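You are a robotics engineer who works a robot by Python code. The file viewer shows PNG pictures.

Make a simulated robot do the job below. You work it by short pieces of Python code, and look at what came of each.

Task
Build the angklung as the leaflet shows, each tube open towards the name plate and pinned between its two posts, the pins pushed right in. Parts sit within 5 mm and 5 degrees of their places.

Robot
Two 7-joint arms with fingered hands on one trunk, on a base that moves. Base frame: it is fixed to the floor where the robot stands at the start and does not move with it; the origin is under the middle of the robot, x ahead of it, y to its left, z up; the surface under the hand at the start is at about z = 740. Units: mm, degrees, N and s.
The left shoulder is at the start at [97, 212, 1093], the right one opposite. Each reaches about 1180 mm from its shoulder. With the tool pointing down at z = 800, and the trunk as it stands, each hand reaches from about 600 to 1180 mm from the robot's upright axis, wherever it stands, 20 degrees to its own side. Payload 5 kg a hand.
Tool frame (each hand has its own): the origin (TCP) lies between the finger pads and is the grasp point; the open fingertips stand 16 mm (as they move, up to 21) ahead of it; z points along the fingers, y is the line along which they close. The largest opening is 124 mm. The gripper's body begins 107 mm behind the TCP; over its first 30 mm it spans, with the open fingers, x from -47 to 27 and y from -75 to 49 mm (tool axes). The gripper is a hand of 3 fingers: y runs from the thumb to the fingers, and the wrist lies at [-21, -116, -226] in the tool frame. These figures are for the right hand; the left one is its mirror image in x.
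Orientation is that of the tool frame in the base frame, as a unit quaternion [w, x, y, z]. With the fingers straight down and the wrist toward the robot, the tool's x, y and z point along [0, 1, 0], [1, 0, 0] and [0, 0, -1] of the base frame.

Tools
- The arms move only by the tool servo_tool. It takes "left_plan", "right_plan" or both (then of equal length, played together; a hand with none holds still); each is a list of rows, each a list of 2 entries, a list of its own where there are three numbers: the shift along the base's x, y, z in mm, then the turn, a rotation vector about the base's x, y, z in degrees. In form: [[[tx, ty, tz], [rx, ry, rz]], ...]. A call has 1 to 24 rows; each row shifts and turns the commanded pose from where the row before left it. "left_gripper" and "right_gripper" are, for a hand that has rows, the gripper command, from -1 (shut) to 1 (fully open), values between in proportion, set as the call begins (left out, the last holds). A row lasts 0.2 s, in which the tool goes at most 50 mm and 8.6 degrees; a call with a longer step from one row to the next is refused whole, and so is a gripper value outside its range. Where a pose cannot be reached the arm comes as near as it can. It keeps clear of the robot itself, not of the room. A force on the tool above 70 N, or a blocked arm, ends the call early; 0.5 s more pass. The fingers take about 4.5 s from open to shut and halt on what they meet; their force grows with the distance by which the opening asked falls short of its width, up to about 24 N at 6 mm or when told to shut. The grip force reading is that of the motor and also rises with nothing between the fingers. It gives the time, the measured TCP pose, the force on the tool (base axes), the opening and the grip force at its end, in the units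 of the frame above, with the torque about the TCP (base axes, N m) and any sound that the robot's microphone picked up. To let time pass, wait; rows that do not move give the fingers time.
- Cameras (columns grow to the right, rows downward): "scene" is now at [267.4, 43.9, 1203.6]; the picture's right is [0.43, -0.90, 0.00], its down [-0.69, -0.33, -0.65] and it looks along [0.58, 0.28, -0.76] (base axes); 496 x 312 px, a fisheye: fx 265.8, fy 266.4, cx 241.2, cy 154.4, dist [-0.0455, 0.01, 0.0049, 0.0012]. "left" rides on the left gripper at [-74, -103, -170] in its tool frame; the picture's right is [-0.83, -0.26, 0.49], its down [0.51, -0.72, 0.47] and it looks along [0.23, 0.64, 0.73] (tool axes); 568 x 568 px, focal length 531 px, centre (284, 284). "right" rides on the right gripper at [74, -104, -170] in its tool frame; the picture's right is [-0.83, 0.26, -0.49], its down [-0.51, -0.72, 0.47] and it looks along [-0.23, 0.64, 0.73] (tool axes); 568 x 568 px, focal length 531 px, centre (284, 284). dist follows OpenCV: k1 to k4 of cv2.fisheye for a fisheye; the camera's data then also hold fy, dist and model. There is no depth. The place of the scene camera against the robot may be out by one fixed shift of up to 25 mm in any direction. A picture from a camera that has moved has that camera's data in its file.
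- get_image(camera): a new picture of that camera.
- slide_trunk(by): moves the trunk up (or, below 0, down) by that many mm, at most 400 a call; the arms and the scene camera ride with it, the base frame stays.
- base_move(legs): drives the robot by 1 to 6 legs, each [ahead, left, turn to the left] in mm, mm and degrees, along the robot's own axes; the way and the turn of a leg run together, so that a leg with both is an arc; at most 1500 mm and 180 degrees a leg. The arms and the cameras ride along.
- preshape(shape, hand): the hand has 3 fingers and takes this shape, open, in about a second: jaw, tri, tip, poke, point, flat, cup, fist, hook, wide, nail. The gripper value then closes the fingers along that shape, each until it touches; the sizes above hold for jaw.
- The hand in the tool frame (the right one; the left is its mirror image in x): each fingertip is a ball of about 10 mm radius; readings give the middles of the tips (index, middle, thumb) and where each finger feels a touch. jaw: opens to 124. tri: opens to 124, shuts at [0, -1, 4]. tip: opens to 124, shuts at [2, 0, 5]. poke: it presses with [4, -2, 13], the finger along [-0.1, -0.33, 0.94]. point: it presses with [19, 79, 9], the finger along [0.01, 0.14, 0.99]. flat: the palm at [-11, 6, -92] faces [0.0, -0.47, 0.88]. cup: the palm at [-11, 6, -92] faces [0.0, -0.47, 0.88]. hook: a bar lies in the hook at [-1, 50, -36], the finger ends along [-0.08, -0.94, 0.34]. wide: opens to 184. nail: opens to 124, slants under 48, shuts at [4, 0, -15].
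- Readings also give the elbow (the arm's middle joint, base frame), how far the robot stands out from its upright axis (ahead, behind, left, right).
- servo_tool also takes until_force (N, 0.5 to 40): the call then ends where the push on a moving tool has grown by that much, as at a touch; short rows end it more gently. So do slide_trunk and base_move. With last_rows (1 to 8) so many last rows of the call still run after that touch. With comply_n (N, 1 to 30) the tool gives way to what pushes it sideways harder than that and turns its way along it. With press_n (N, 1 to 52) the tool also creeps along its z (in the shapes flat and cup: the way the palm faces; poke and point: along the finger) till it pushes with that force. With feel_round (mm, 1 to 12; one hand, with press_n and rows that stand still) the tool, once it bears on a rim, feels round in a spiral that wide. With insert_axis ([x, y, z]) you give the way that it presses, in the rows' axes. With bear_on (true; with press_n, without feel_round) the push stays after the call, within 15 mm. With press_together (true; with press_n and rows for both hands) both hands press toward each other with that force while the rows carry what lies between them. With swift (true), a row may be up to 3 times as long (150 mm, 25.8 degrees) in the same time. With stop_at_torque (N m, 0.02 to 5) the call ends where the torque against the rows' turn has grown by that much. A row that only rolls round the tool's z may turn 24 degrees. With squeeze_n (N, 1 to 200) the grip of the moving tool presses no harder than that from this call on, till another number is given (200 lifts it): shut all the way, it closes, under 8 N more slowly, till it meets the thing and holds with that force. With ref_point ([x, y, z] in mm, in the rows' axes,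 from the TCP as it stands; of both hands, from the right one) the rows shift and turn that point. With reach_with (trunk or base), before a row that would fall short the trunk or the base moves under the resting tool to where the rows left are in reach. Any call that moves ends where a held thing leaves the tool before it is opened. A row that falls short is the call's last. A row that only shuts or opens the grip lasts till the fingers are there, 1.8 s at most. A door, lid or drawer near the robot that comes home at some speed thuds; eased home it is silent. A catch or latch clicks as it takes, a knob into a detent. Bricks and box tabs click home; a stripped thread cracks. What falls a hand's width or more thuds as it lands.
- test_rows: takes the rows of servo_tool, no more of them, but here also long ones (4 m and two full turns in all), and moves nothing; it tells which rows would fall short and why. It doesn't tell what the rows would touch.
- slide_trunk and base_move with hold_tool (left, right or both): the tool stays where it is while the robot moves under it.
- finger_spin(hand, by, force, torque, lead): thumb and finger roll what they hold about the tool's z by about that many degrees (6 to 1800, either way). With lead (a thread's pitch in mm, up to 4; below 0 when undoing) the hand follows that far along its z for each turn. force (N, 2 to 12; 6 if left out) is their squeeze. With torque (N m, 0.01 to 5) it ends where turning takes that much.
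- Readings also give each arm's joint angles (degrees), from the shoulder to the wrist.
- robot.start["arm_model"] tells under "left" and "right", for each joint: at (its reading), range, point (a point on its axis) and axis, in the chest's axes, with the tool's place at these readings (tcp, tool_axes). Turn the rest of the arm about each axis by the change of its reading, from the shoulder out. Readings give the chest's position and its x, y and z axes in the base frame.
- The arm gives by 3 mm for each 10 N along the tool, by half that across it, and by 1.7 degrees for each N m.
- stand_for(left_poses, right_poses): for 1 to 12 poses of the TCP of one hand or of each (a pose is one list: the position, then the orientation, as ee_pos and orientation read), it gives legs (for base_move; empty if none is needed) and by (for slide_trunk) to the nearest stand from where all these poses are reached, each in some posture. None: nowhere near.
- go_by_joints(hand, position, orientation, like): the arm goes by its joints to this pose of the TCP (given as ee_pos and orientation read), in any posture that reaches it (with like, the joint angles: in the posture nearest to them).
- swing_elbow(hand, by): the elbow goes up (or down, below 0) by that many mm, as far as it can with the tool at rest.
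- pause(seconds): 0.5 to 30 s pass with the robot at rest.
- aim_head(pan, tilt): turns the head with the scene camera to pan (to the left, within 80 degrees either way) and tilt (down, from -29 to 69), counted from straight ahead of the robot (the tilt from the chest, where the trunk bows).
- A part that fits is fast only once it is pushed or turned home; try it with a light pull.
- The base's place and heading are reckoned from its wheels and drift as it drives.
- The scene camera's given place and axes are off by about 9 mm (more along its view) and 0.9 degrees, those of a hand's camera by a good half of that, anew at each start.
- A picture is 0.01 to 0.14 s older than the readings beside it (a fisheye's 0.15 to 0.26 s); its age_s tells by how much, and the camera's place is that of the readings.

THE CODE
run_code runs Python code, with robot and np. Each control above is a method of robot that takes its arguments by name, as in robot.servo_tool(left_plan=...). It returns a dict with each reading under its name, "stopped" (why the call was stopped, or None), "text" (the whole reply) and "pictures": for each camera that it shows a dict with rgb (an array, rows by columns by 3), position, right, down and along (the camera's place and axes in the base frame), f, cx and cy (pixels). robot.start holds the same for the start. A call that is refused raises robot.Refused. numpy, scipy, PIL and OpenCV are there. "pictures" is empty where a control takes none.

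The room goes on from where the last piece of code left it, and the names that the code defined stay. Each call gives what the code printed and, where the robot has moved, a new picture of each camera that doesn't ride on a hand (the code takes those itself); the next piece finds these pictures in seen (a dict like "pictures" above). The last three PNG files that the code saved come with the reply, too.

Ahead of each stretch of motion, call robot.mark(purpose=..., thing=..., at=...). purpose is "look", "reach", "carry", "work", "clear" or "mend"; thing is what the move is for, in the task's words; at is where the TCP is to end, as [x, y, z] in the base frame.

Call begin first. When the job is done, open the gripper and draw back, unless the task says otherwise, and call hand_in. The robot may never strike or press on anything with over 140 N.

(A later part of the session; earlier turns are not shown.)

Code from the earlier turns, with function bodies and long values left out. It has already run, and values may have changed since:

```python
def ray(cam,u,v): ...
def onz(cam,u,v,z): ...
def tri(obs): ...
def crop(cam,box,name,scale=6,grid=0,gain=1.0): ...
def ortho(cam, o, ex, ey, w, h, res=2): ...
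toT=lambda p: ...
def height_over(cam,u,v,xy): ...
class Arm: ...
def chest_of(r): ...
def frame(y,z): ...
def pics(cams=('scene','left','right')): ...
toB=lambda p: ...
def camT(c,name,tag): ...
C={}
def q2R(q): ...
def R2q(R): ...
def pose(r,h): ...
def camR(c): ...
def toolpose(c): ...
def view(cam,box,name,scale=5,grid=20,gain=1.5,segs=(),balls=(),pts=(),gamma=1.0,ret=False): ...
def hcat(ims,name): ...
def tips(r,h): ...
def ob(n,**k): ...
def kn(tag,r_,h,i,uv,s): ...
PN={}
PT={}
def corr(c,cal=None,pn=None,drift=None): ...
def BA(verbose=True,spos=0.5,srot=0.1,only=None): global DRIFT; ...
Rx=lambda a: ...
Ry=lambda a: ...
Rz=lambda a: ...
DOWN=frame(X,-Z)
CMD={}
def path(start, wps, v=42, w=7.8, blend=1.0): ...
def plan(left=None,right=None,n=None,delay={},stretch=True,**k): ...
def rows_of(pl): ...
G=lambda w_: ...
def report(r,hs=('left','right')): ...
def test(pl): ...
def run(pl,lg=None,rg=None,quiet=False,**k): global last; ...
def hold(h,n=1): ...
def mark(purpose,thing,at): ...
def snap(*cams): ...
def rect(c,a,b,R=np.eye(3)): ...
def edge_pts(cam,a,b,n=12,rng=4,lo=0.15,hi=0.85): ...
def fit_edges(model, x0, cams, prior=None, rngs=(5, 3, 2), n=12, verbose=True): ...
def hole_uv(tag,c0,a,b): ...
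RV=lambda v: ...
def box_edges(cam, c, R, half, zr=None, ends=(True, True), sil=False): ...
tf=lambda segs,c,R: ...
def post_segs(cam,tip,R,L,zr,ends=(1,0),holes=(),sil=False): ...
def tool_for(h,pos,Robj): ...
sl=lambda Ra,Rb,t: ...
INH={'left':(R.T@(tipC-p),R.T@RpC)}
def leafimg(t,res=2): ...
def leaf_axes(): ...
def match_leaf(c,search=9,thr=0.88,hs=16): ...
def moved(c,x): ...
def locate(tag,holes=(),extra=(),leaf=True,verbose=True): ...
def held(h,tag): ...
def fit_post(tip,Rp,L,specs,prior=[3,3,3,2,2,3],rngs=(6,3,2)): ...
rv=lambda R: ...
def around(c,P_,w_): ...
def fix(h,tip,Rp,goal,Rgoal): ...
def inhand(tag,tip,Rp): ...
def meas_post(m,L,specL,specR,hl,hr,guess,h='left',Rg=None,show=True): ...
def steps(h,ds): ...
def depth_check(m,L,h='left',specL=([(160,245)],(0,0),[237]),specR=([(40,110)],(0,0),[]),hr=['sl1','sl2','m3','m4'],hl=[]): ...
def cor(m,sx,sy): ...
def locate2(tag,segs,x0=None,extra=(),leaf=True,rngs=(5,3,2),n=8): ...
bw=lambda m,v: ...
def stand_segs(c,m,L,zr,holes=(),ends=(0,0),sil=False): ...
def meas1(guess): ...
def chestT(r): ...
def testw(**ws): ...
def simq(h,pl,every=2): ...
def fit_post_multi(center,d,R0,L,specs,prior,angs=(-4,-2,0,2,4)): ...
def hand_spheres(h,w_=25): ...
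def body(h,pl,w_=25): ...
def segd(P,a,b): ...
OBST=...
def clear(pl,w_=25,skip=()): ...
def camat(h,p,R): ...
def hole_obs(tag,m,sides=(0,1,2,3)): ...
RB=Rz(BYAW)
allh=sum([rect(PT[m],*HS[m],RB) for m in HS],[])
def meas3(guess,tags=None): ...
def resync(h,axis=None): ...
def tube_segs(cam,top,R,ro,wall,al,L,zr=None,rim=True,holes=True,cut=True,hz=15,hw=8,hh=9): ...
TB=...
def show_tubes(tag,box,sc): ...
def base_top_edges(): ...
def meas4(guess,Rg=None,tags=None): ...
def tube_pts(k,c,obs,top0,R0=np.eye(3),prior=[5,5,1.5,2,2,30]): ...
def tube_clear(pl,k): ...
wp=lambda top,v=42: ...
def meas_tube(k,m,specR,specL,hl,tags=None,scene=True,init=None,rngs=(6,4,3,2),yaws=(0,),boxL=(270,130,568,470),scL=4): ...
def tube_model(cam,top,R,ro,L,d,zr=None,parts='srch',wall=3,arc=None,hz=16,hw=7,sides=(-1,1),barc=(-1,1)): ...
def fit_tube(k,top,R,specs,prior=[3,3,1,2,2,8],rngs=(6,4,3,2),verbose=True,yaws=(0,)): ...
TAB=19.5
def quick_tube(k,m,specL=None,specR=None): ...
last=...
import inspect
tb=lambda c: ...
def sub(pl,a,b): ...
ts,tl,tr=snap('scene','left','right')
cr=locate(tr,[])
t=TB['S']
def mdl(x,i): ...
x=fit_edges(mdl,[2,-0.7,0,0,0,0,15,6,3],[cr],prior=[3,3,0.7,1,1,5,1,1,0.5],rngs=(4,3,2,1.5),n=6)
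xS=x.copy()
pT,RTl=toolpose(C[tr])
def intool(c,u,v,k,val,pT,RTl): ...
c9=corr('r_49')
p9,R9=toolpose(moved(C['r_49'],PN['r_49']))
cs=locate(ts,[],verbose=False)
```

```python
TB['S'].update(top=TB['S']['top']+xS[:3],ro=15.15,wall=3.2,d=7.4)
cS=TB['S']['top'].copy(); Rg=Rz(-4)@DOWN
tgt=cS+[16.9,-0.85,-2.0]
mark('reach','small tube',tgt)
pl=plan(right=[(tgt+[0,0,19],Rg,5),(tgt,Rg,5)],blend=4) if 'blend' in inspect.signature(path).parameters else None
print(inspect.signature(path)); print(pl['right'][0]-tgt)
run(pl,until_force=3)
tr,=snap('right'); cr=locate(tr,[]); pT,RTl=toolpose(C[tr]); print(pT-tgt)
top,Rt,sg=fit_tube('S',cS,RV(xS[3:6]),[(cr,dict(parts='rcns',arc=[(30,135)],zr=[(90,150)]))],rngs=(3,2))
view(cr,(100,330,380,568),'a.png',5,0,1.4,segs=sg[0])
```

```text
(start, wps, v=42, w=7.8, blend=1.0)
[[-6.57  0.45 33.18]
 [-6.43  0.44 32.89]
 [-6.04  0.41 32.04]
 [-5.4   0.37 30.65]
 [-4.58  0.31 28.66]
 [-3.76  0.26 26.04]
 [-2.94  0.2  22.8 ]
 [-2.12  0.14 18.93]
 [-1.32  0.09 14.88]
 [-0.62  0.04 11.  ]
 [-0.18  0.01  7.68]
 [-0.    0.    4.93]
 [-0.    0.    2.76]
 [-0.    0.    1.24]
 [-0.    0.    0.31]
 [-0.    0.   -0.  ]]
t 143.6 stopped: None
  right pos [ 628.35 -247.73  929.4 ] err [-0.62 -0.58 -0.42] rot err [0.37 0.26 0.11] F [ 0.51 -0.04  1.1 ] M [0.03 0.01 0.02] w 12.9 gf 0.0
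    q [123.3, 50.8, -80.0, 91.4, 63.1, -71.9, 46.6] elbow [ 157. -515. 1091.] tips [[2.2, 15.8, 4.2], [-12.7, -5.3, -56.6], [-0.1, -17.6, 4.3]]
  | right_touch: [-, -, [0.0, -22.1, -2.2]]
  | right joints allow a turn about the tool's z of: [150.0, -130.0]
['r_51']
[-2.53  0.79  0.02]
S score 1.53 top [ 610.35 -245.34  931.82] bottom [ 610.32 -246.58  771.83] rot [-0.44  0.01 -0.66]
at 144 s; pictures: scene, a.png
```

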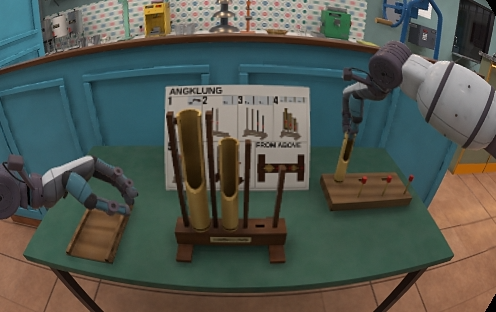

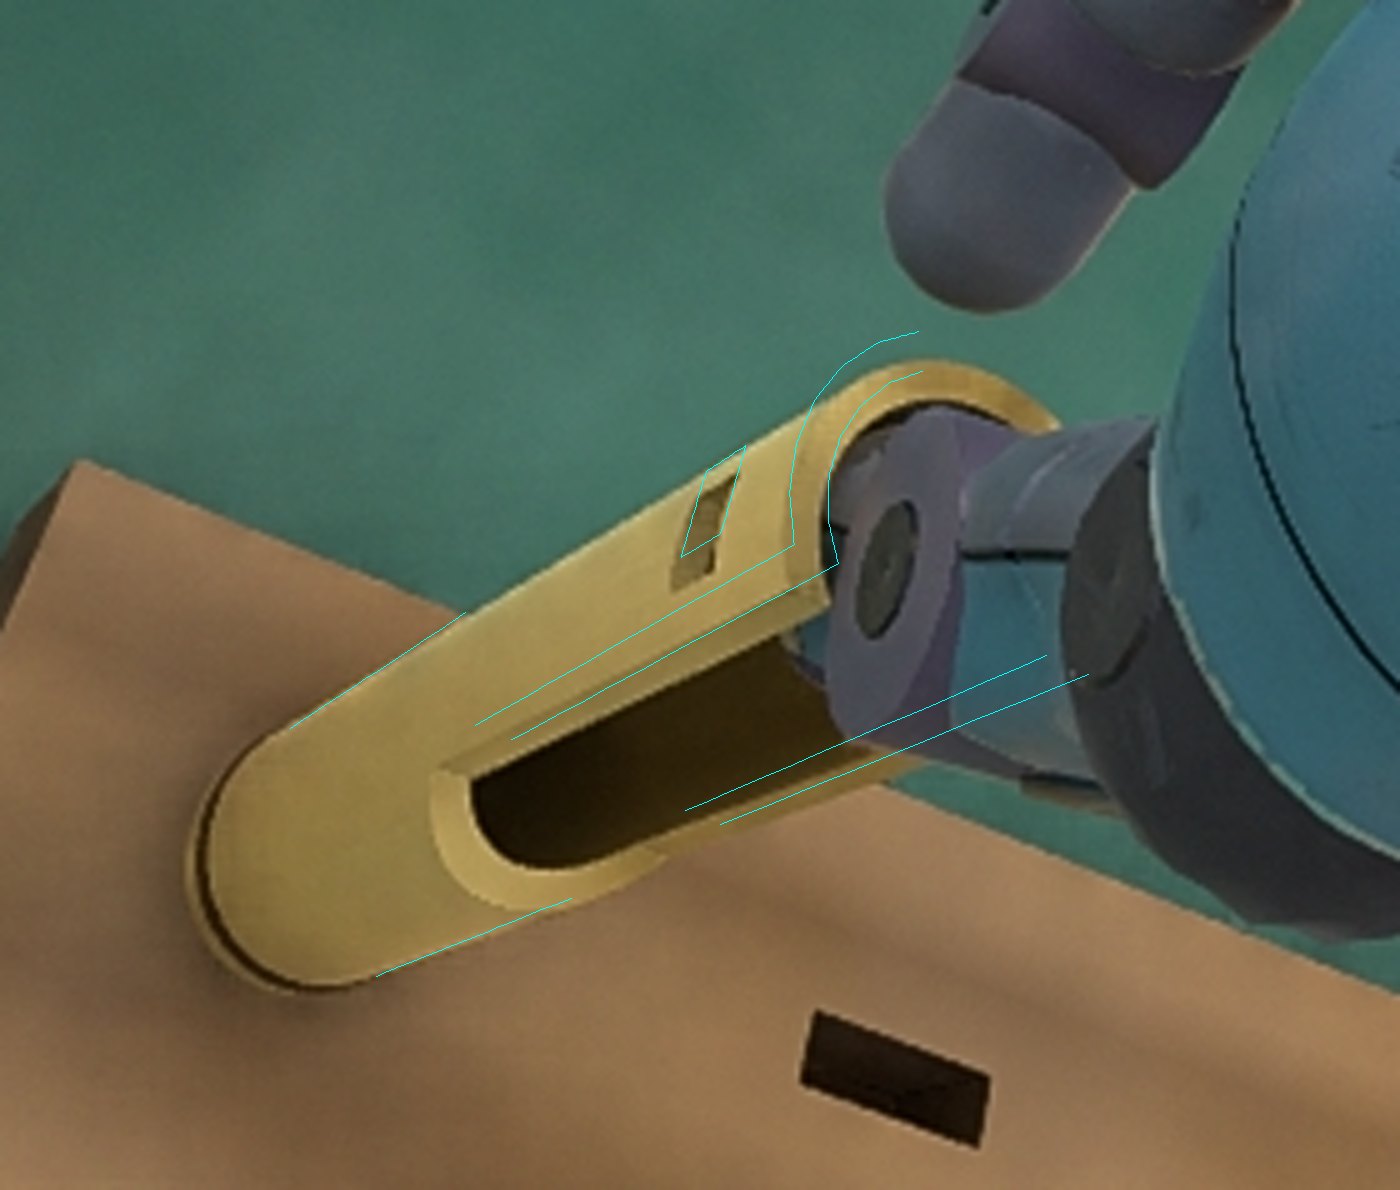

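```python
run(hold('right',1),rg=-1,squeeze_n=12)
tr,=snap('right'); cr=locate(tr,[]); pT,RTl=toolpose(C[tr]); print(pT-cS)
top0=pT+RTl@[0.05,-13.7,0]; top0[2]=cS[2]
top,Rt,sg=fit_tube('S',top0,RV(xS[3:6]),[(cr,dict(parts='rcns',arc=[(20,135)],zr=[(90,150)]))],rngs=(5,3,2),yaws=(-6,0,6))
view(cr,(100,330,380,568),'a.png',5,0,1.4,segs=sg[0])
INH['right']=inhand(tr,top,Rt); print(INH['right'])
```

```text
t 144.9 stopped: None
  right pos [ 628.54 -247.78  929.2 ] err [-0.43 -0.63 -0.62] rot err [0.37 0.26 0.11] F [0.38 0.62 0.3 ] M [ 0.01 -0.02 -0.01] w 5.3 gf 5.0
    q [123.3, 50.8, -80.0, 91.5, 63.0, -71.8, 46.6] elbow [ 157. -515. 1091.] tips [[4.5, 6.2, 4.5], [-11.3, -5.4, -62.1], [-0.1, -12.8, 3.2]]
  | left_mean force: [0.04, 0.02, 0.18]
  | right_mean force: [-0.21, 0.11, 0.18]
  | right_touch: [[0.5, -1.9, 3.5], -, [-0.4, -6.0, 2.1]]
  | right joints allow a turn about the tool's z of: [150.0, -130.0]
['r_52']
[14.44 -0.03 -2.19]
S score 2.9 top [ 610.81 -246.07  931.83] bottom [ 607.93 -245.01  771.86] rot [0.42 1.02 3.99]
(array([ -0.83, -15.69,  -2.12]), array([[ 0.14,  0.99, -0.  ],
       [ 0.99, -0.14,  0.01],
       [ 0.01, -0.  , -1.  ]]))
at 145 s; pictures: scene, a.png
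```

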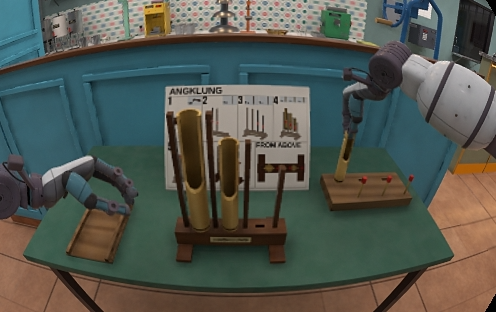

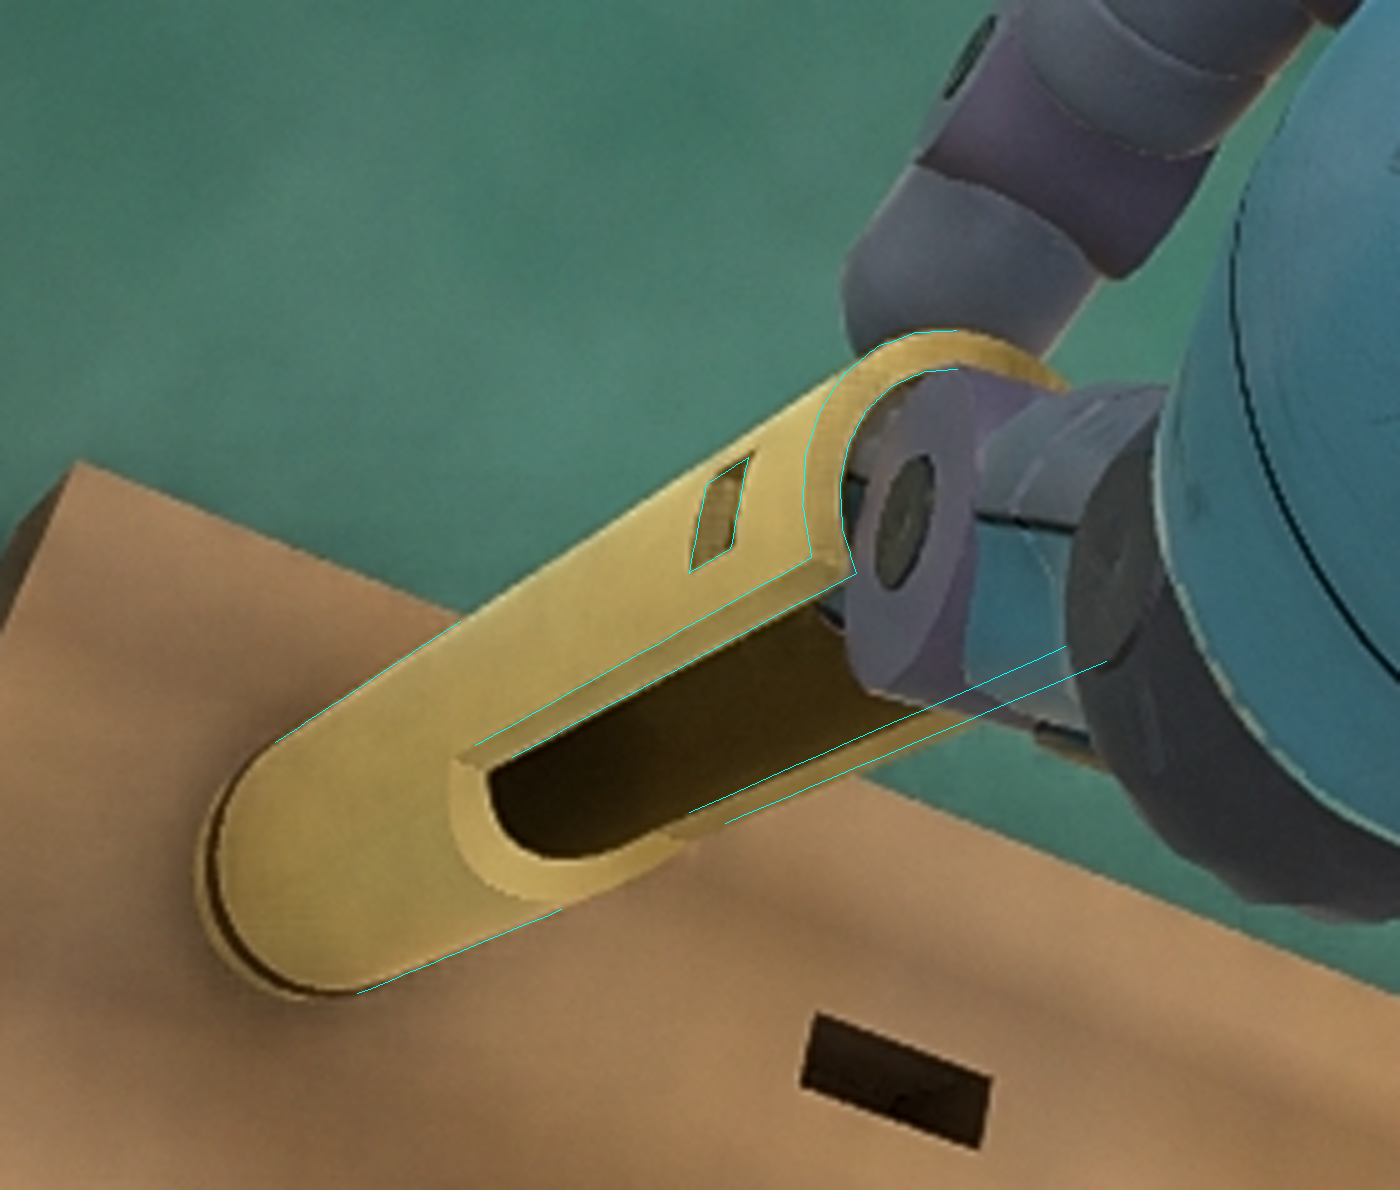

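```python
OBST.pop('tS',None)
mark('carry','small tube',PT['sl3']+[15,-1,158])
p,R=CMD['right']
run(plan(right=[(p+[0,0,34],R,12)]))
tr,=snap('right'); cr=locate(tr,[])
top0,R0=held('right',tr)
top,Rt,sg=fit_tube('S',top0,R0,[(cr,dict(parts='rcns',arc=[(20,135)],zr=[(90,150)]))],rngs=(5,3,2),yaws=(-6,0,6))
view(cr,(100,330,380,568),'a.png',5,0,1.4,segs=sg[0])
INH['right']=inhand(tr,top,Rt); print(INH['right'])
```

```text
t 146.4 stopped: None
  right pos [ 629.11 -248.36  962.5 ] err [ 0.14 -1.21 -1.32] rot err [ 0.37  0.26 -0.05] F [-0.32  0.71 -0.2 ] M [-0.    0.02  0.01] w 6.9 gf 5.3
    q [125.8, 50.3, -79.5, 90.7, 64.9, -73.9, 45.5] elbow [ 158. -515. 1109.] tips [[4.5, 6.2, 4.5], [-12.0, -2.8, -70.1], [0.1, -13.7, 2.4]]
  | right_touch: [[2.5, -0.7, 4.2], -, [0.9, -7.2, 2.3]]
  | right joints allow a turn about the tool's z of: [140.0, -130.0]
['r_53']
S score 2.94 top [ 612.03 -246.09  965.36] bottom [ 609.67 -248.27  805.39] rot [-0.76  0.87  3.09]
(array([ -0.37, -15.82,  -2.13]), array([[ 0.13,  0.99,  0.02],
       [ 0.99, -0.13,  0.01],
       [ 0.01,  0.02, -1.  ]]))
at 146 s; pictures: scene, a.png
```

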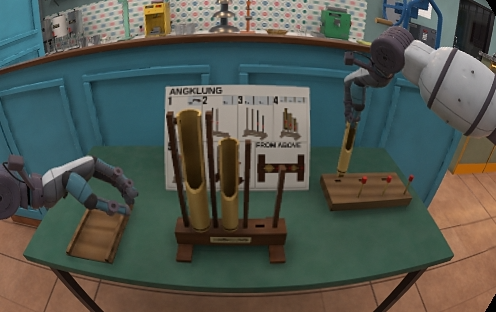

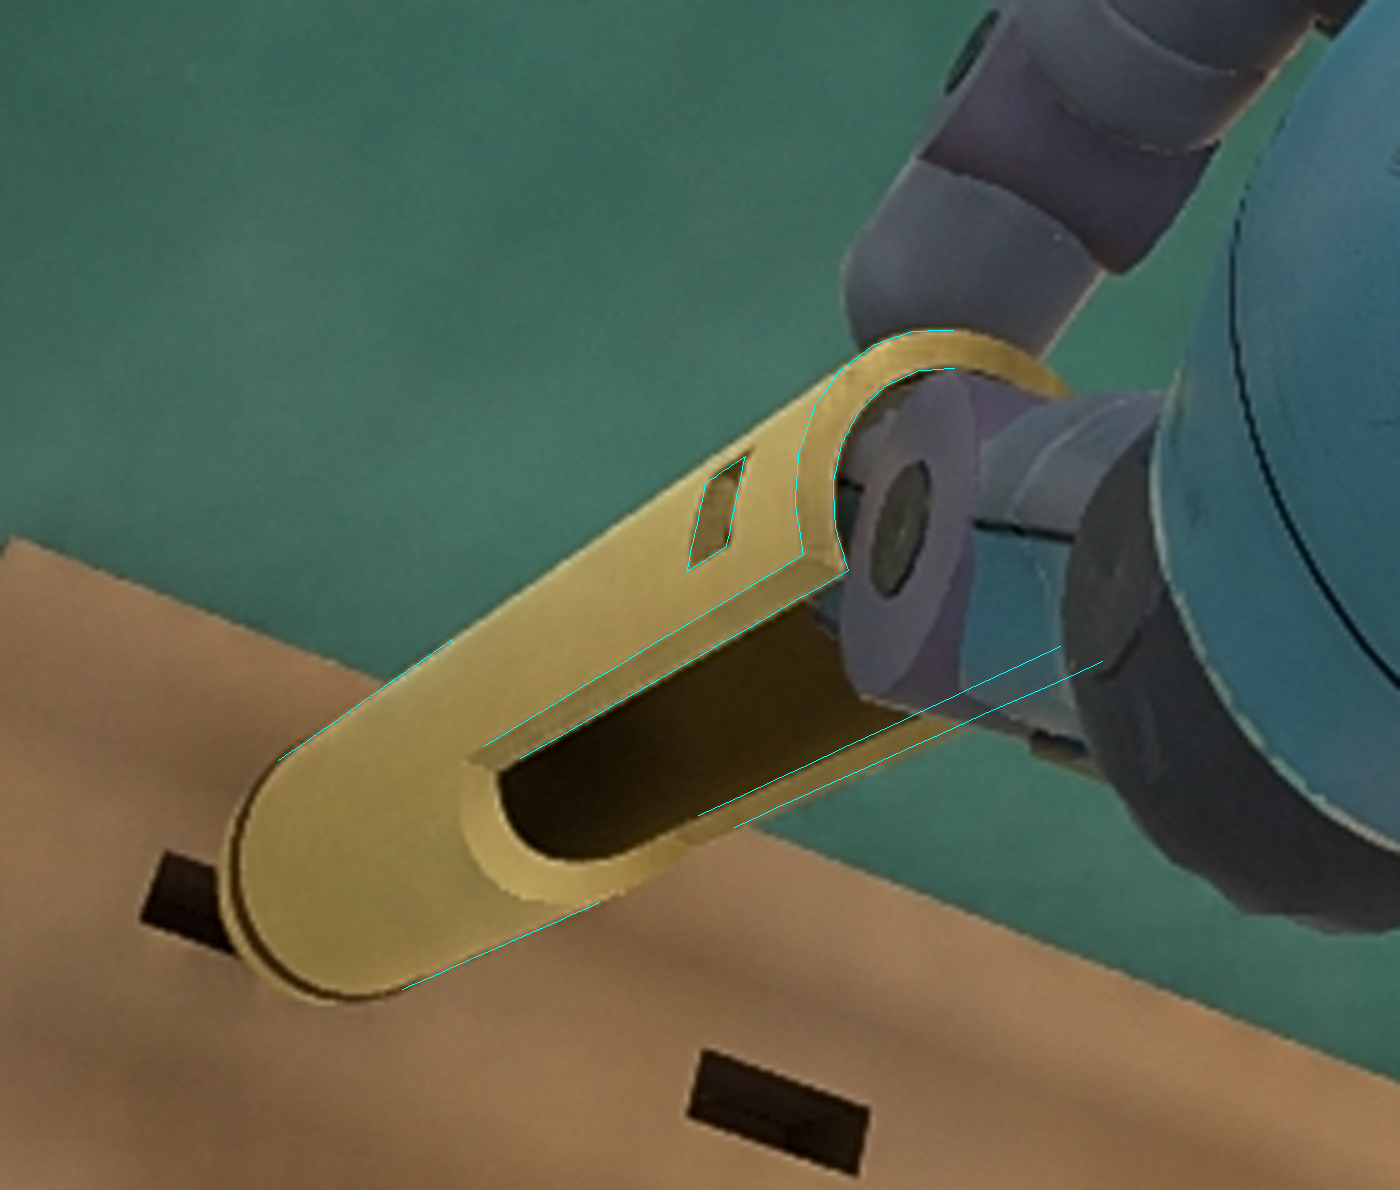

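```python
s3=PT['sl3']; zt=s3[2]+160+TAB
pl=plan(right=[wp([585,-205,zt+12],30),wp([505,-40,zt+14],36),wp([478,s3[1],zt+12],20),wp(s3+[0,0,160+TAB+4],10)])
test(pl); clear(pl,5); tube_clear(pl,'S'); print(pl['right'][0][-14:])
```

```text
17 rows: every row is in reach
right fingertips at the last pose, as now bent (base frame): [[429.0, 123.0, 972.0], [422.0, 104.0, 1045.0], [409.0, 116.0, 974.0]]
right [(9, 'p3', 15, 11), (17, 'p4', 17, 1), (31, 'TM', 15, 11), (61, 'p2', 13, 13)]
arms 240.0 (np.int64(17), np.int64(0), np.int64(11))
[((1, 17), 'base'), ((10, 17), 'p3'), ((10, 17), 'p4'), ((33, 17), 'TM'), ((57, 3), 'leaf0'), ((59, 1), 'pin0')]
[[ 582.29 -168.47  984.82]
 [ 566.59 -136.08  985.22]
 [ 551.2  -104.34  985.6 ]
 [ 535.5   -71.97  985.99]
 [ 521.45  -44.47  986.05]
 [ 509.52  -24.04  985.53]
 [ 499.     -8.73  984.7 ]
 [ 488.67   -0.5   983.56]
 [ 478.92    0.5   982.16]
 [ 469.03    0.5   980.68]
 [ 459.34    0.5   979.24]
 [ 449.45    0.5   977.77]
 [ 442.34    0.5   976.72]
 [ 439.94    0.5   976.36]]
at 146 s; pictures: scene
```

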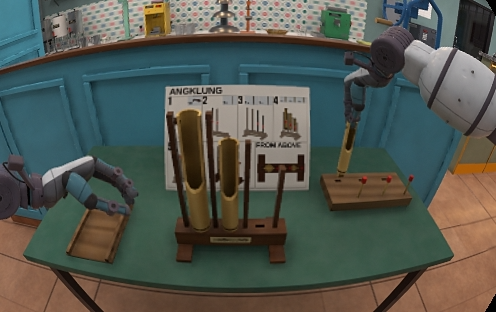

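```python
pl=plan(right=[wp([585,-205,zt+12],30),wp([505,-40,zt+15],36),wp([478,s3[1]-1,zt+14],20),wp(s3+[0,0,160+TAB+4.5],9)])
def pad(pl,n): return {h:(np.vstack([p]+[p[-1:]]*n),np.concatenate([R]+[R[-1:]]*n)) for h,(p,R) in pl.items()}
run(pad(pl,1))
SRt=dict(parts='rcns',arc=[(20,135)],zr=[(95,150)]); SLt=dict(parts='sb',zr=[(95,125),(125,152)],sides=(1,),barc=(0,0.95))
ts,tl,tr=snap('scene','left','right'); cl=locate(tl,[]); cr=locate(tr,[])
top0,R0=held('right',tr)
top,Rt,sg=fit_tube('S',top0,R0,[(cr,SRt)],rngs=(5,3,2))
print('tab',top+Rt@[0,0,-160-TAB]-s3)
tb=lambda c:tf(box_edges(c,top+Rt@[0,0,-160-TAB/2],Rt,[2.5,9.15,TAB/2])+[0,0,-160-TAB/2],top,Rt)
view(cr,(60,330,380,568),'a.png',4.5,0,1.4,segs=sg[0]+allh)
view(cl,(430,330,568,450),'b.png',9,0,1.7,segs=tf(tube_model(cl,top,Rt,15.15,160,7.4,**SLt),top,Rt)+allh+tb(cl))
```

```text
t 150.3 stopped: None
  right pos [438.63   0.29 978.  ] err [-1.31 -0.21  1.14] rot err [ 0.08  0.08 -0.14] F [ 1.23 -0.44  0.4 ] M [ 0.   -0.03 -0.01] w 2.3 gf 5.4
    q [129.0, 38.3, -80.5, 119.5, 60.5, -95.4, 84.8] elbow [ 220. -438. 1130.] tips [[3.3, 6.0, 5.1], [-12.0, -2.8, -70.1], [0.4, -14.4, 2.8]]
  | right_touch: [[2.2, -1.2, 5.1], -, [1.5, -5.5, 2.7]]
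  | right joints allow a turn about the tool's z of: [120.0, -240.0]
['s_54', 'l_54', 'r_54']
l_54 leaf 23 pn [-0.47  0.34 -0.29  0.12  0.02  0.14] max px 3.2545803072744093
r_54 leaf 15 pn [-0.31 -0.76  0.07 -0.05  0.05 -0.09] max px 1.4690186265802654
S score 2.53 top [423.77   2.21 979.14] bottom [419.34   0.76 819.21] rot [-0.53  1.59 -0.35]
tab [-5.38 -1.49  4.87]
at 150 s; pictures: scene, a.png, b.png
```

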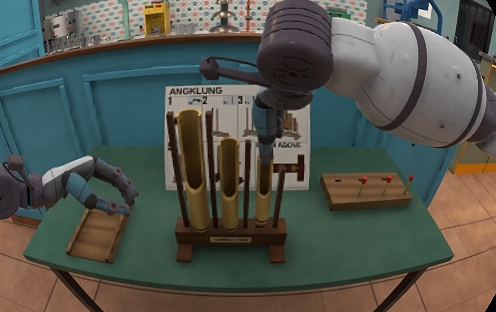

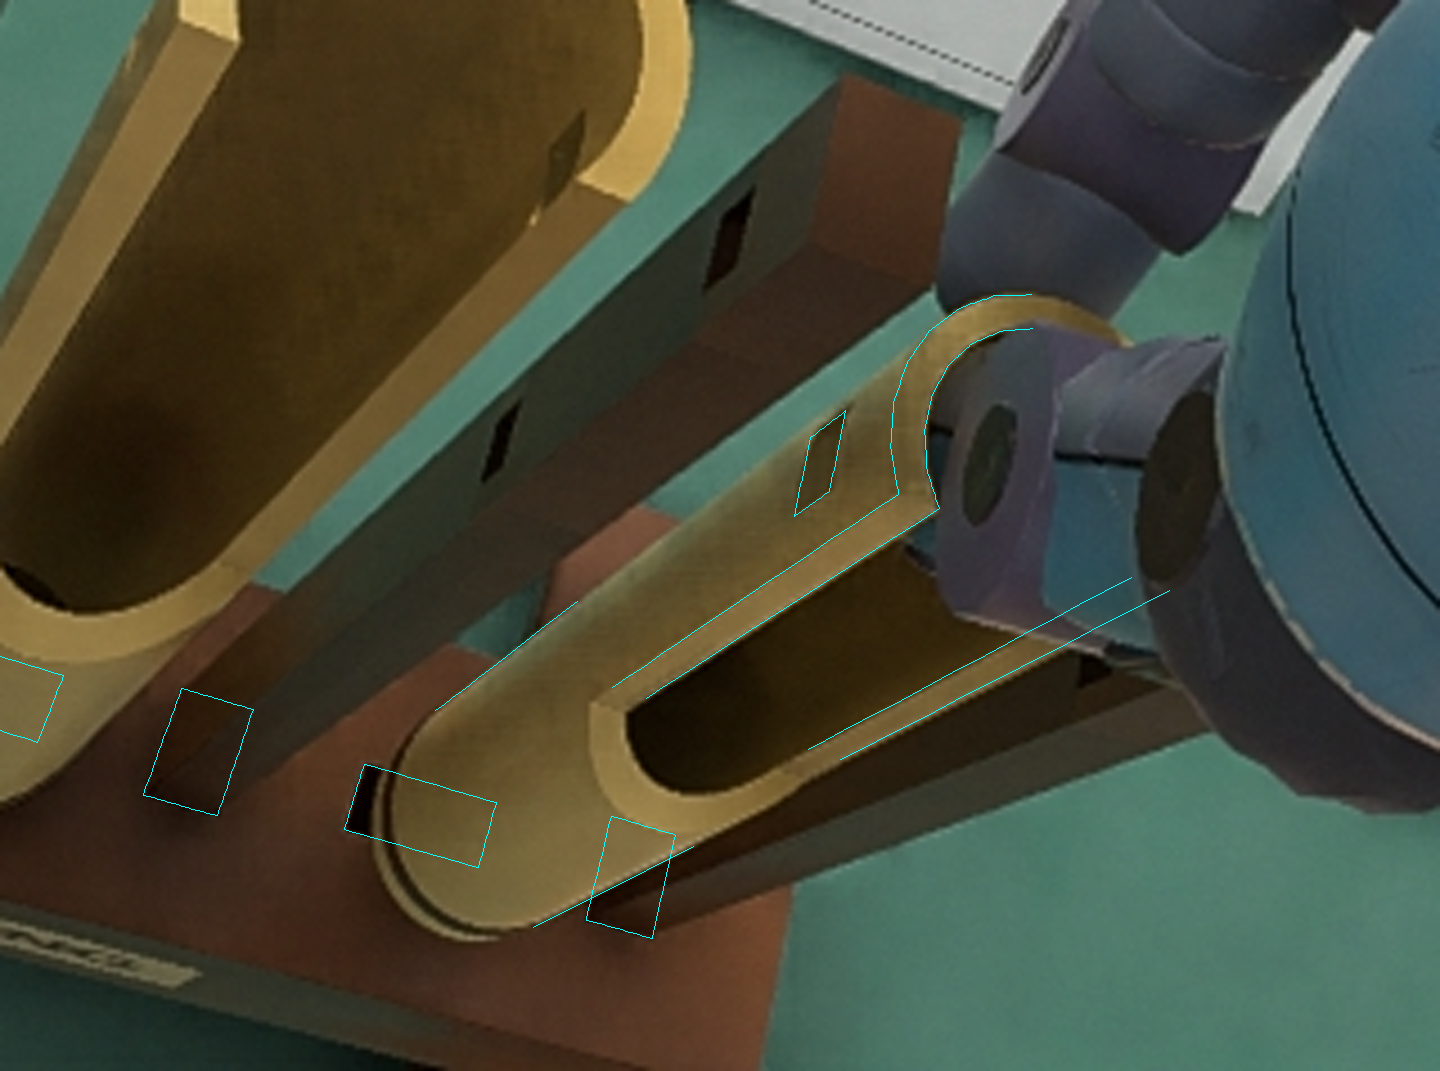

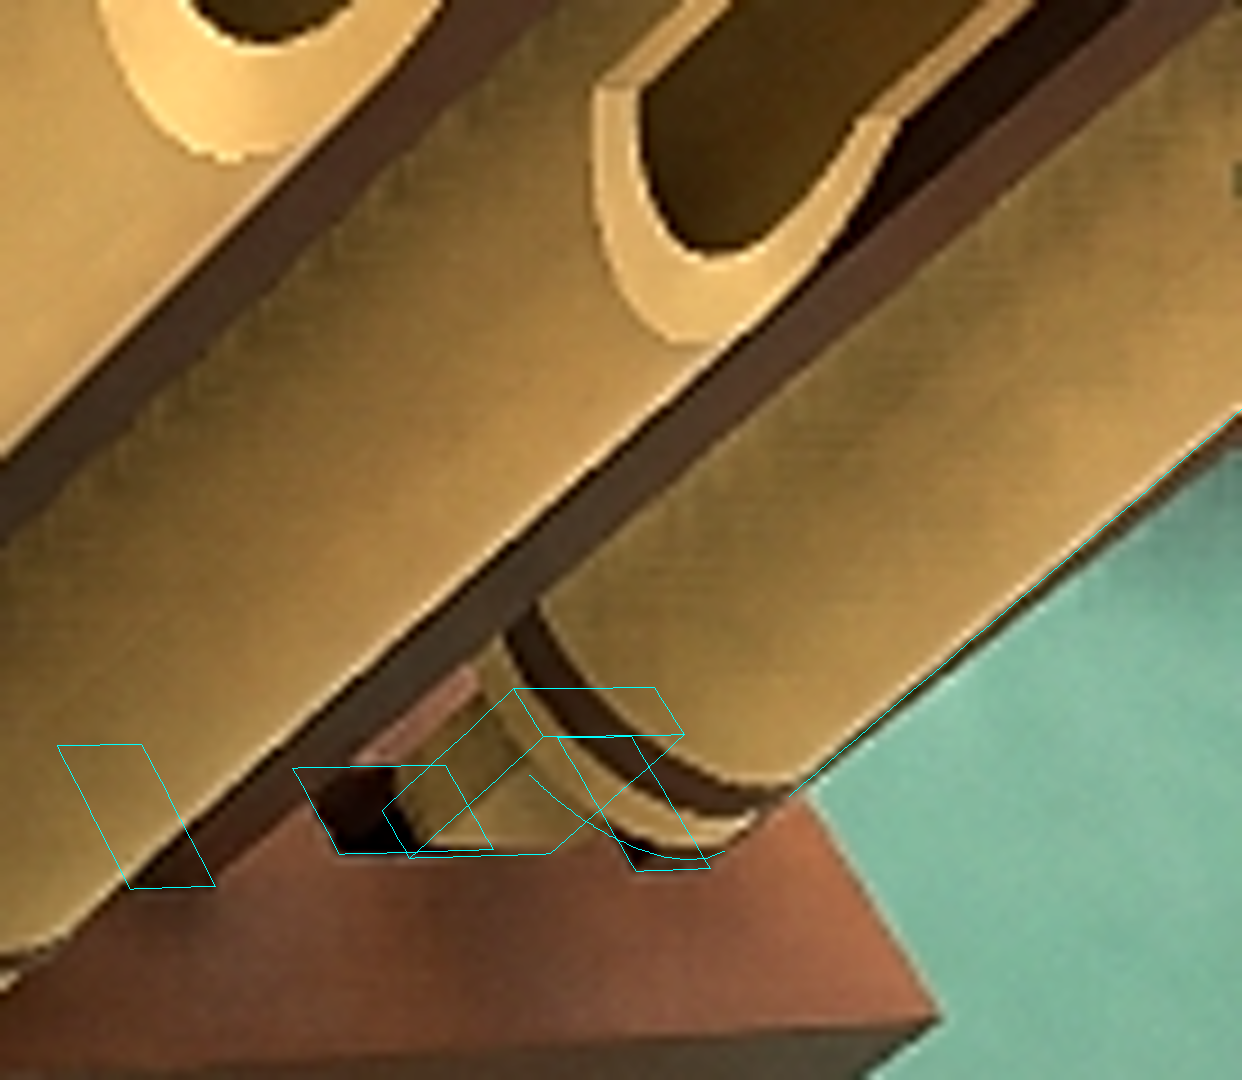

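```python
SRt=dict(parts='rcnsb',arc=[(20,135)],zr=[(95,150)],barc=(-0.7,0.7)); SLt=dict(parts='b',barc=(-0.2,0.95))
top,Rt,sg=fit_tube('S',top,Ry(-0.4)@Rt,[(cr,SRt),(cl,SLt)],rngs=(2,1.5))
print('tab',top+Rt@[0,0,-160-TAB]-s3)
tb=lambda c:tf(box_edges(c,top+Rt@[0,0,-160-TAB/2],Rt,[3.2,9.15,TAB/2])+[0,0,-160-TAB/2],top,Rt)
view(cr,(60,330,380,568),'a.png',4.5,0,1.4,segs=sg[0]+allh)
view(cl,(430,330,568,450),'b.png',9,0,1.7,segs=sg[1]+allh+tb(cl))
```

```text
S score 2.67 top [423.79   2.18 979.14] bottom [420.57  -0.35 819.19] rot [-0.91  1.15 -0.38]
tab [-4.   -2.73  4.85]
at 150 s; pictures: a.png, b.png
```

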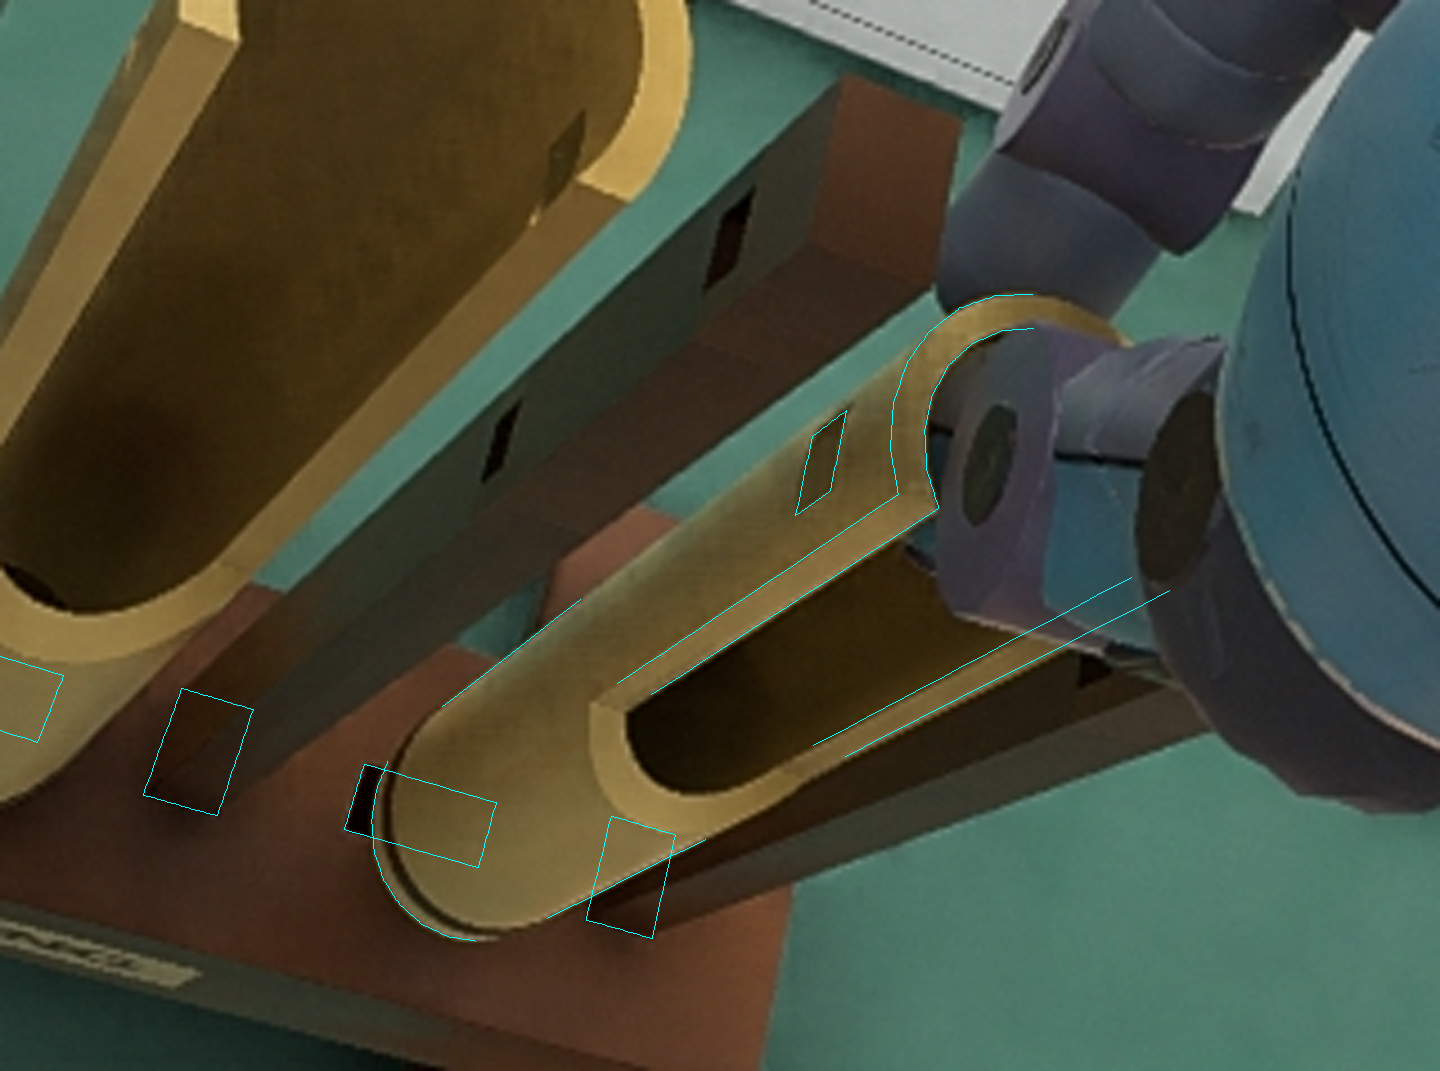

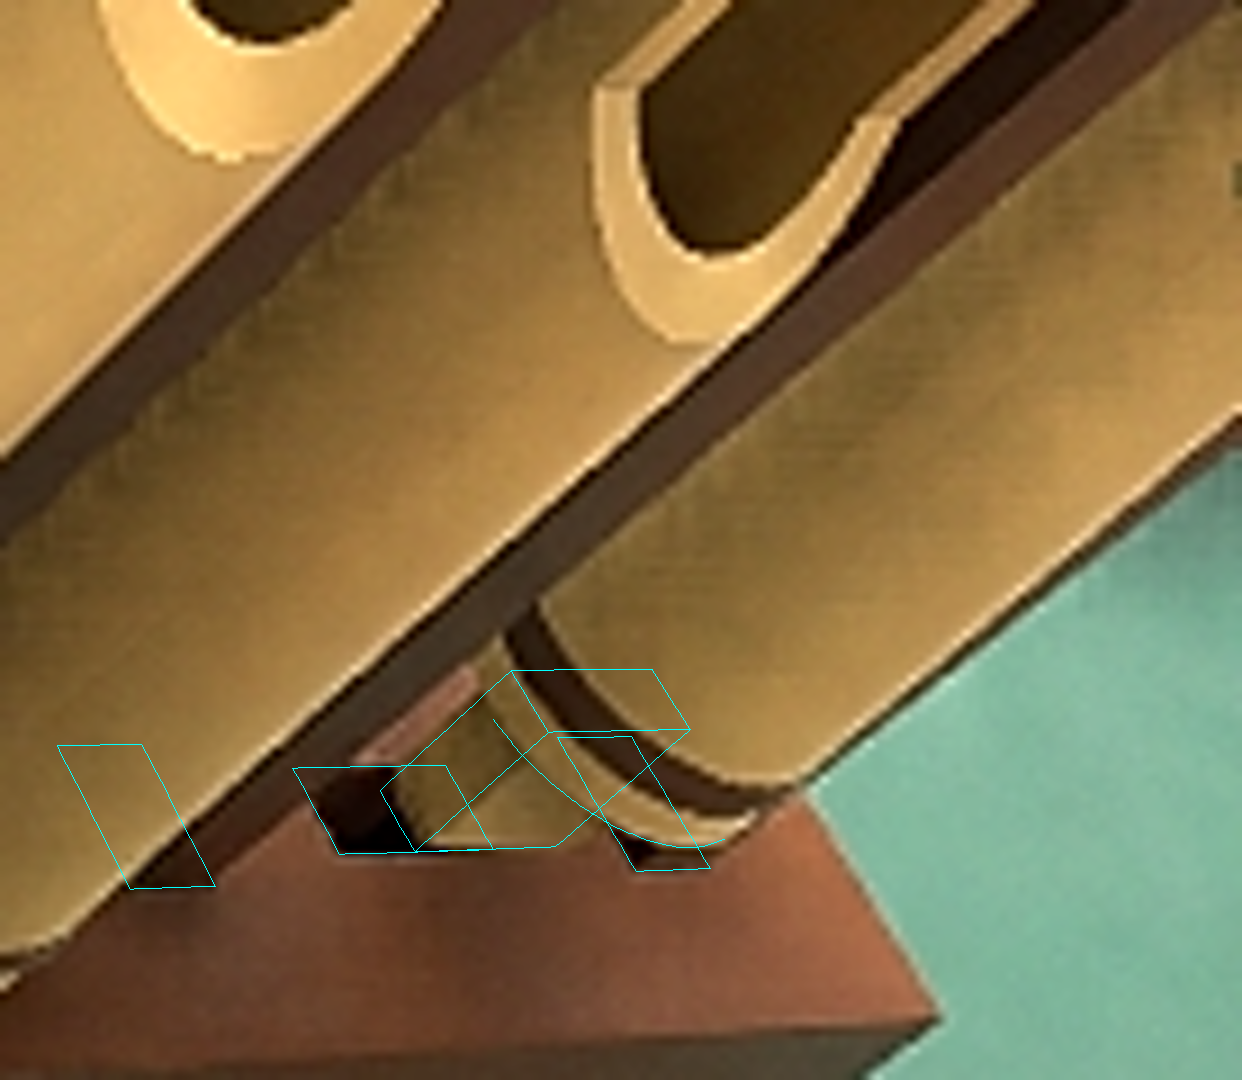

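```python
INH['right']=inhand(tr,top,Rt)
tab=top+Rt@[0,0,-160-TAB]
g=fix('right',tab,Rt,s3+[0,0,1.8],sl(Rt,RB,0.6))
run(pad(plan(right=[g],n=4),2))
top,Rt=quick_tube('S','sl3')
```

```text
t 151.6 stopped: None
  right pos [441.05   1.9  973.5 ] err [-0.76  0.29 -0.54] rot err [ 0.08  0.16 -0.44] F [ 0.33  0.43 -0.5 ] M [-0.01  0.    0.02] w 2.3 gf 5.7
    q [128.5, 38.4, -80.5, 119.7, 59.6, -94.8, 85.1] elbow [ 223. -441. 1125.] tips [[3.3, 6.0, 5.1], [-12.0, -2.8, -70.1], [0.4, -14.4, 2.8]]
  | left_mean force: [0.07, -0.21, -0.1]
  | right_mean force: [-0.09, 0.22, -0.07]
  | right_touch: [[2.2, -1.5, 4.9], -, [0.9, -5.8, 3.4]]
  | right joints allow a turn about the tool's z of: [120.0, -240.0]
['l_55', 'r_55']
tab [ 1.07 -2.56  1.35] top [  1.35   1.45 180.81] rot [-1.28  0.08 -0.45]
at 152 s; pictures: scene, a.png
```

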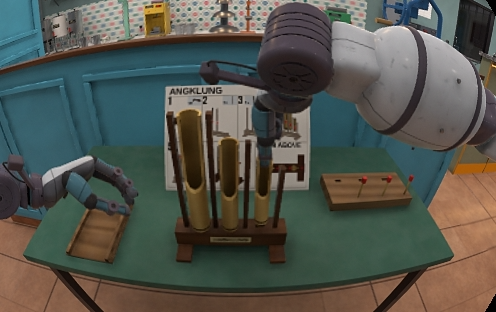

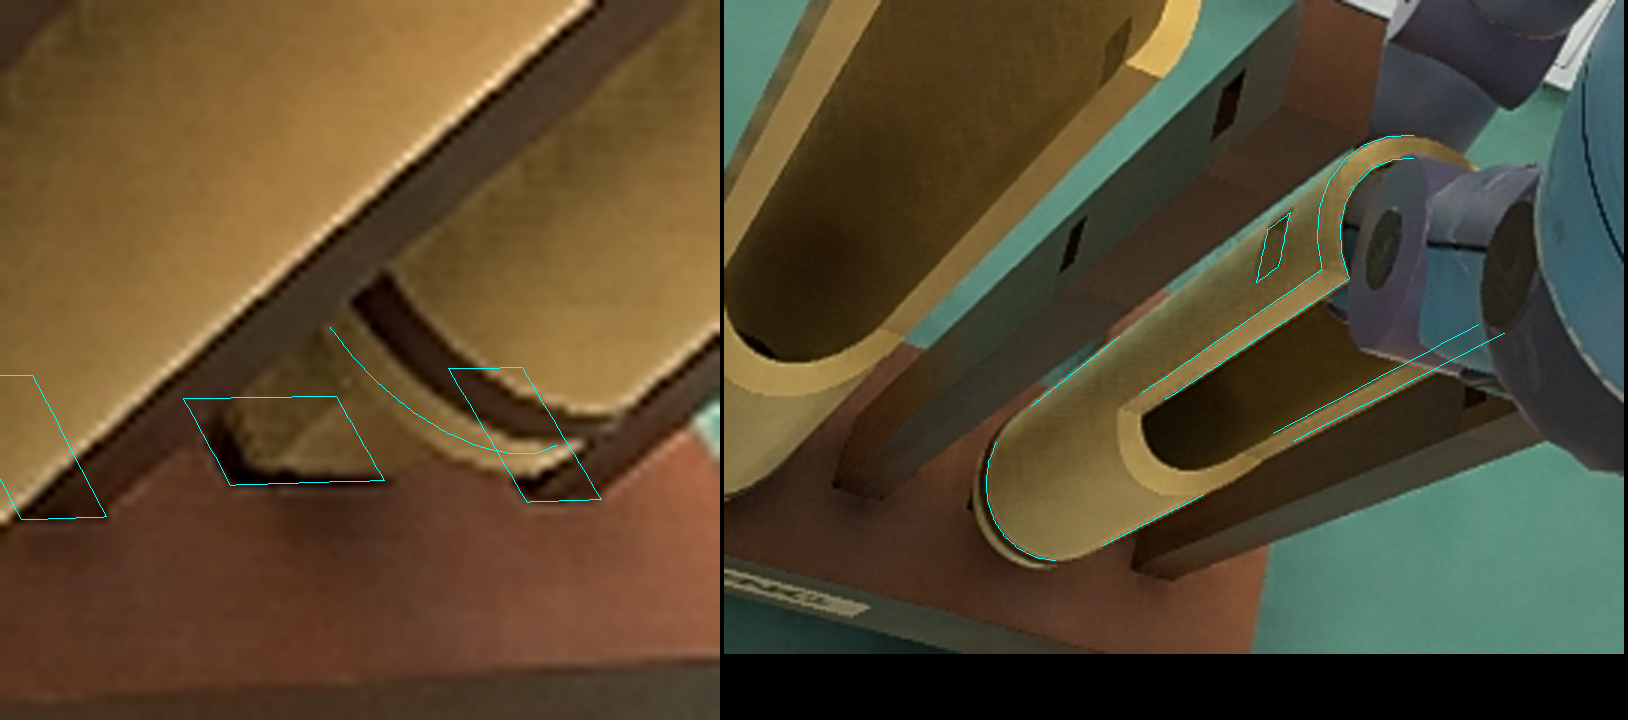

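```python
cl,cr=corr('l_55'),corr('r_55')
top,Rt,sg=fit_tube('S',top,RV([-0.4,0.7,-0.4])@RB,[(cr,SRt),(cl,SLt)],rngs=(1.5,1.2))
print('tab',top+Rt@[0,0,-160-TAB]-s3)
tb=lambda c:tf(box_edges(c,top+Rt@[0,0,-160-9],Rt,[4,9.15,9])+[0,0,-160-9],top,Rt)
hcat([view(cl,around(cl,s3+[0,0,12],40),'',10,0,1.6,segs=sg[1]+allh+tb(cl),ret=True),view(cr,(100,400,300,568),'',4,0,1.5,segs=sg[0],ret=True)],'a.png')
```

```text
S score 2.6 top [425.47   3.58 975.65] bottom [423.16   1.89 815.68] rot [-0.61  0.83 -0.49]
tab [-1.3  -0.39  1.34]
at 152 s; pictures: a.png
```

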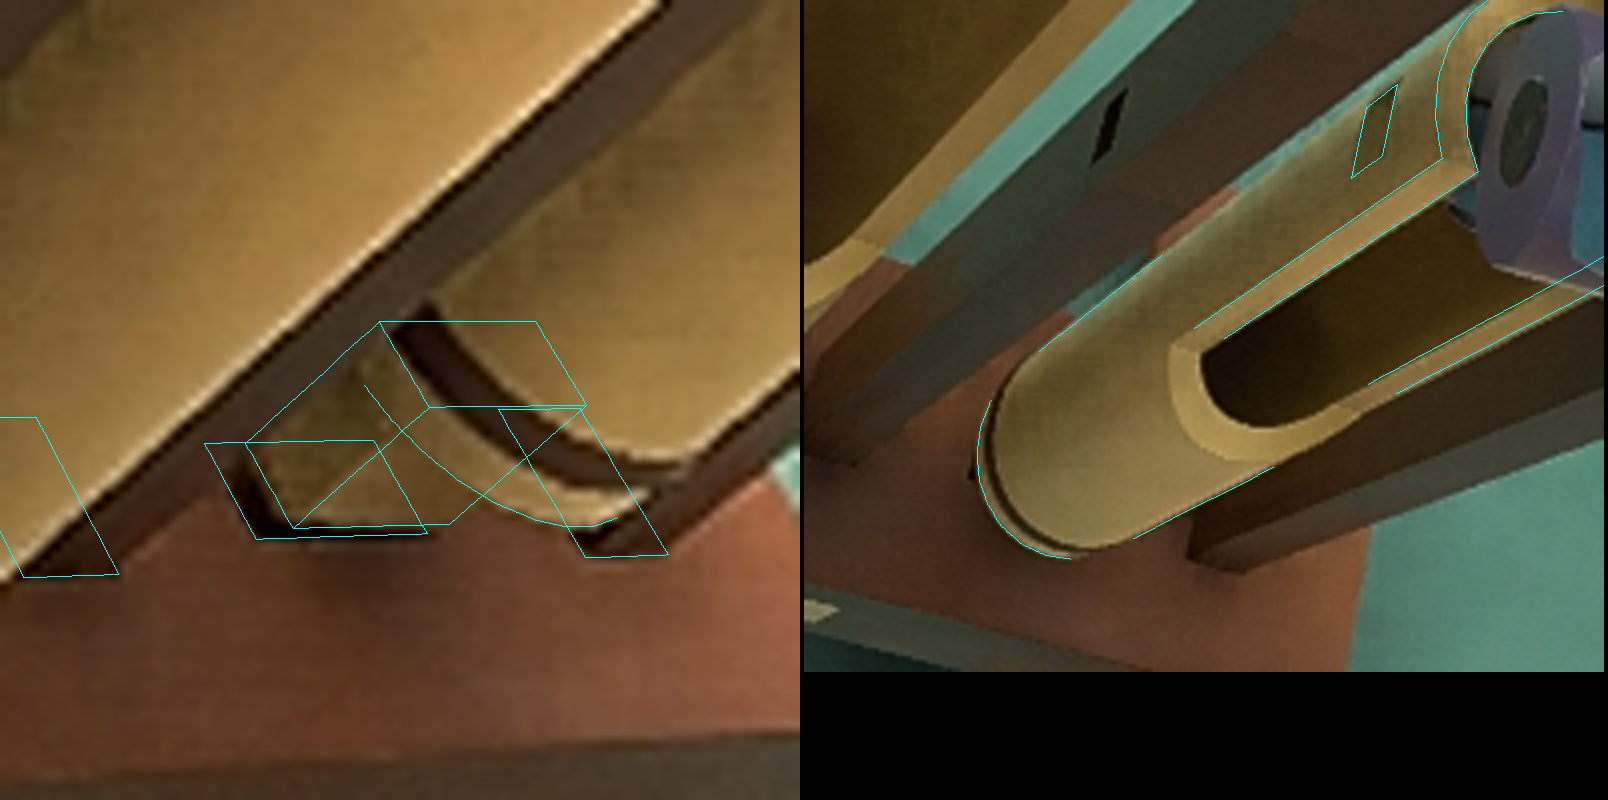

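```python
INH['right']=inhand('r_55',top,Rt)
ds=[[0.7,0.2,-0.7],[0.5,0.2,-0.8]]+[[0,0,-0.8]]*4+[[0,0,-1.5],[-0.4,-0.3,-3],[-0.6,-0.5,-4],[-0.6,-0.5,-3.5],[-0.4,-0.3,-2.2],[-0.2,-0.2,-1.2],[0,0,-0.7]]
print(np.sum(ds,0))
run(steps('right',ds),until_force=3)
if last['stopped']: print(last['text'])
top,Rt=quick_tube('S','sl3')
```

```text
[ -1.   -1.4 -20.8]
t 154.4 stopped: None
  right pos [440.85  -0.32 953.3 ] err [ 0.04 -0.54  0.06] rot err [ 0.08  0.16 -0.44] F [ 0.14 -0.25 -1.2 ] M [ 0.01 -0.01  0.  ] w 2.3 gf 5.8
    q [126.7, 38.9, -81.2, 120.4, 57.7, -94.0, 85.6] elbow [ 219. -442. 1113.] tips [[3.3, 6.0, 5.1], [-12.0, -2.8, -70.1], [0.4, -14.4, 2.8]]
  | right_touch: [[1.9, -1.0, 4.8], -, [0.6, -6.1, 2.5]]
  | right joints allow a turn about the tool's z of: [120.0, -240.0]
['l_56', 'r_56']
tab [  2.86  -3.68 -19.82] top [  0.68  -0.93 159.65] rot [-0.88 -0.7  -0.35]
at 154 s; pictures: scene, a.png
```

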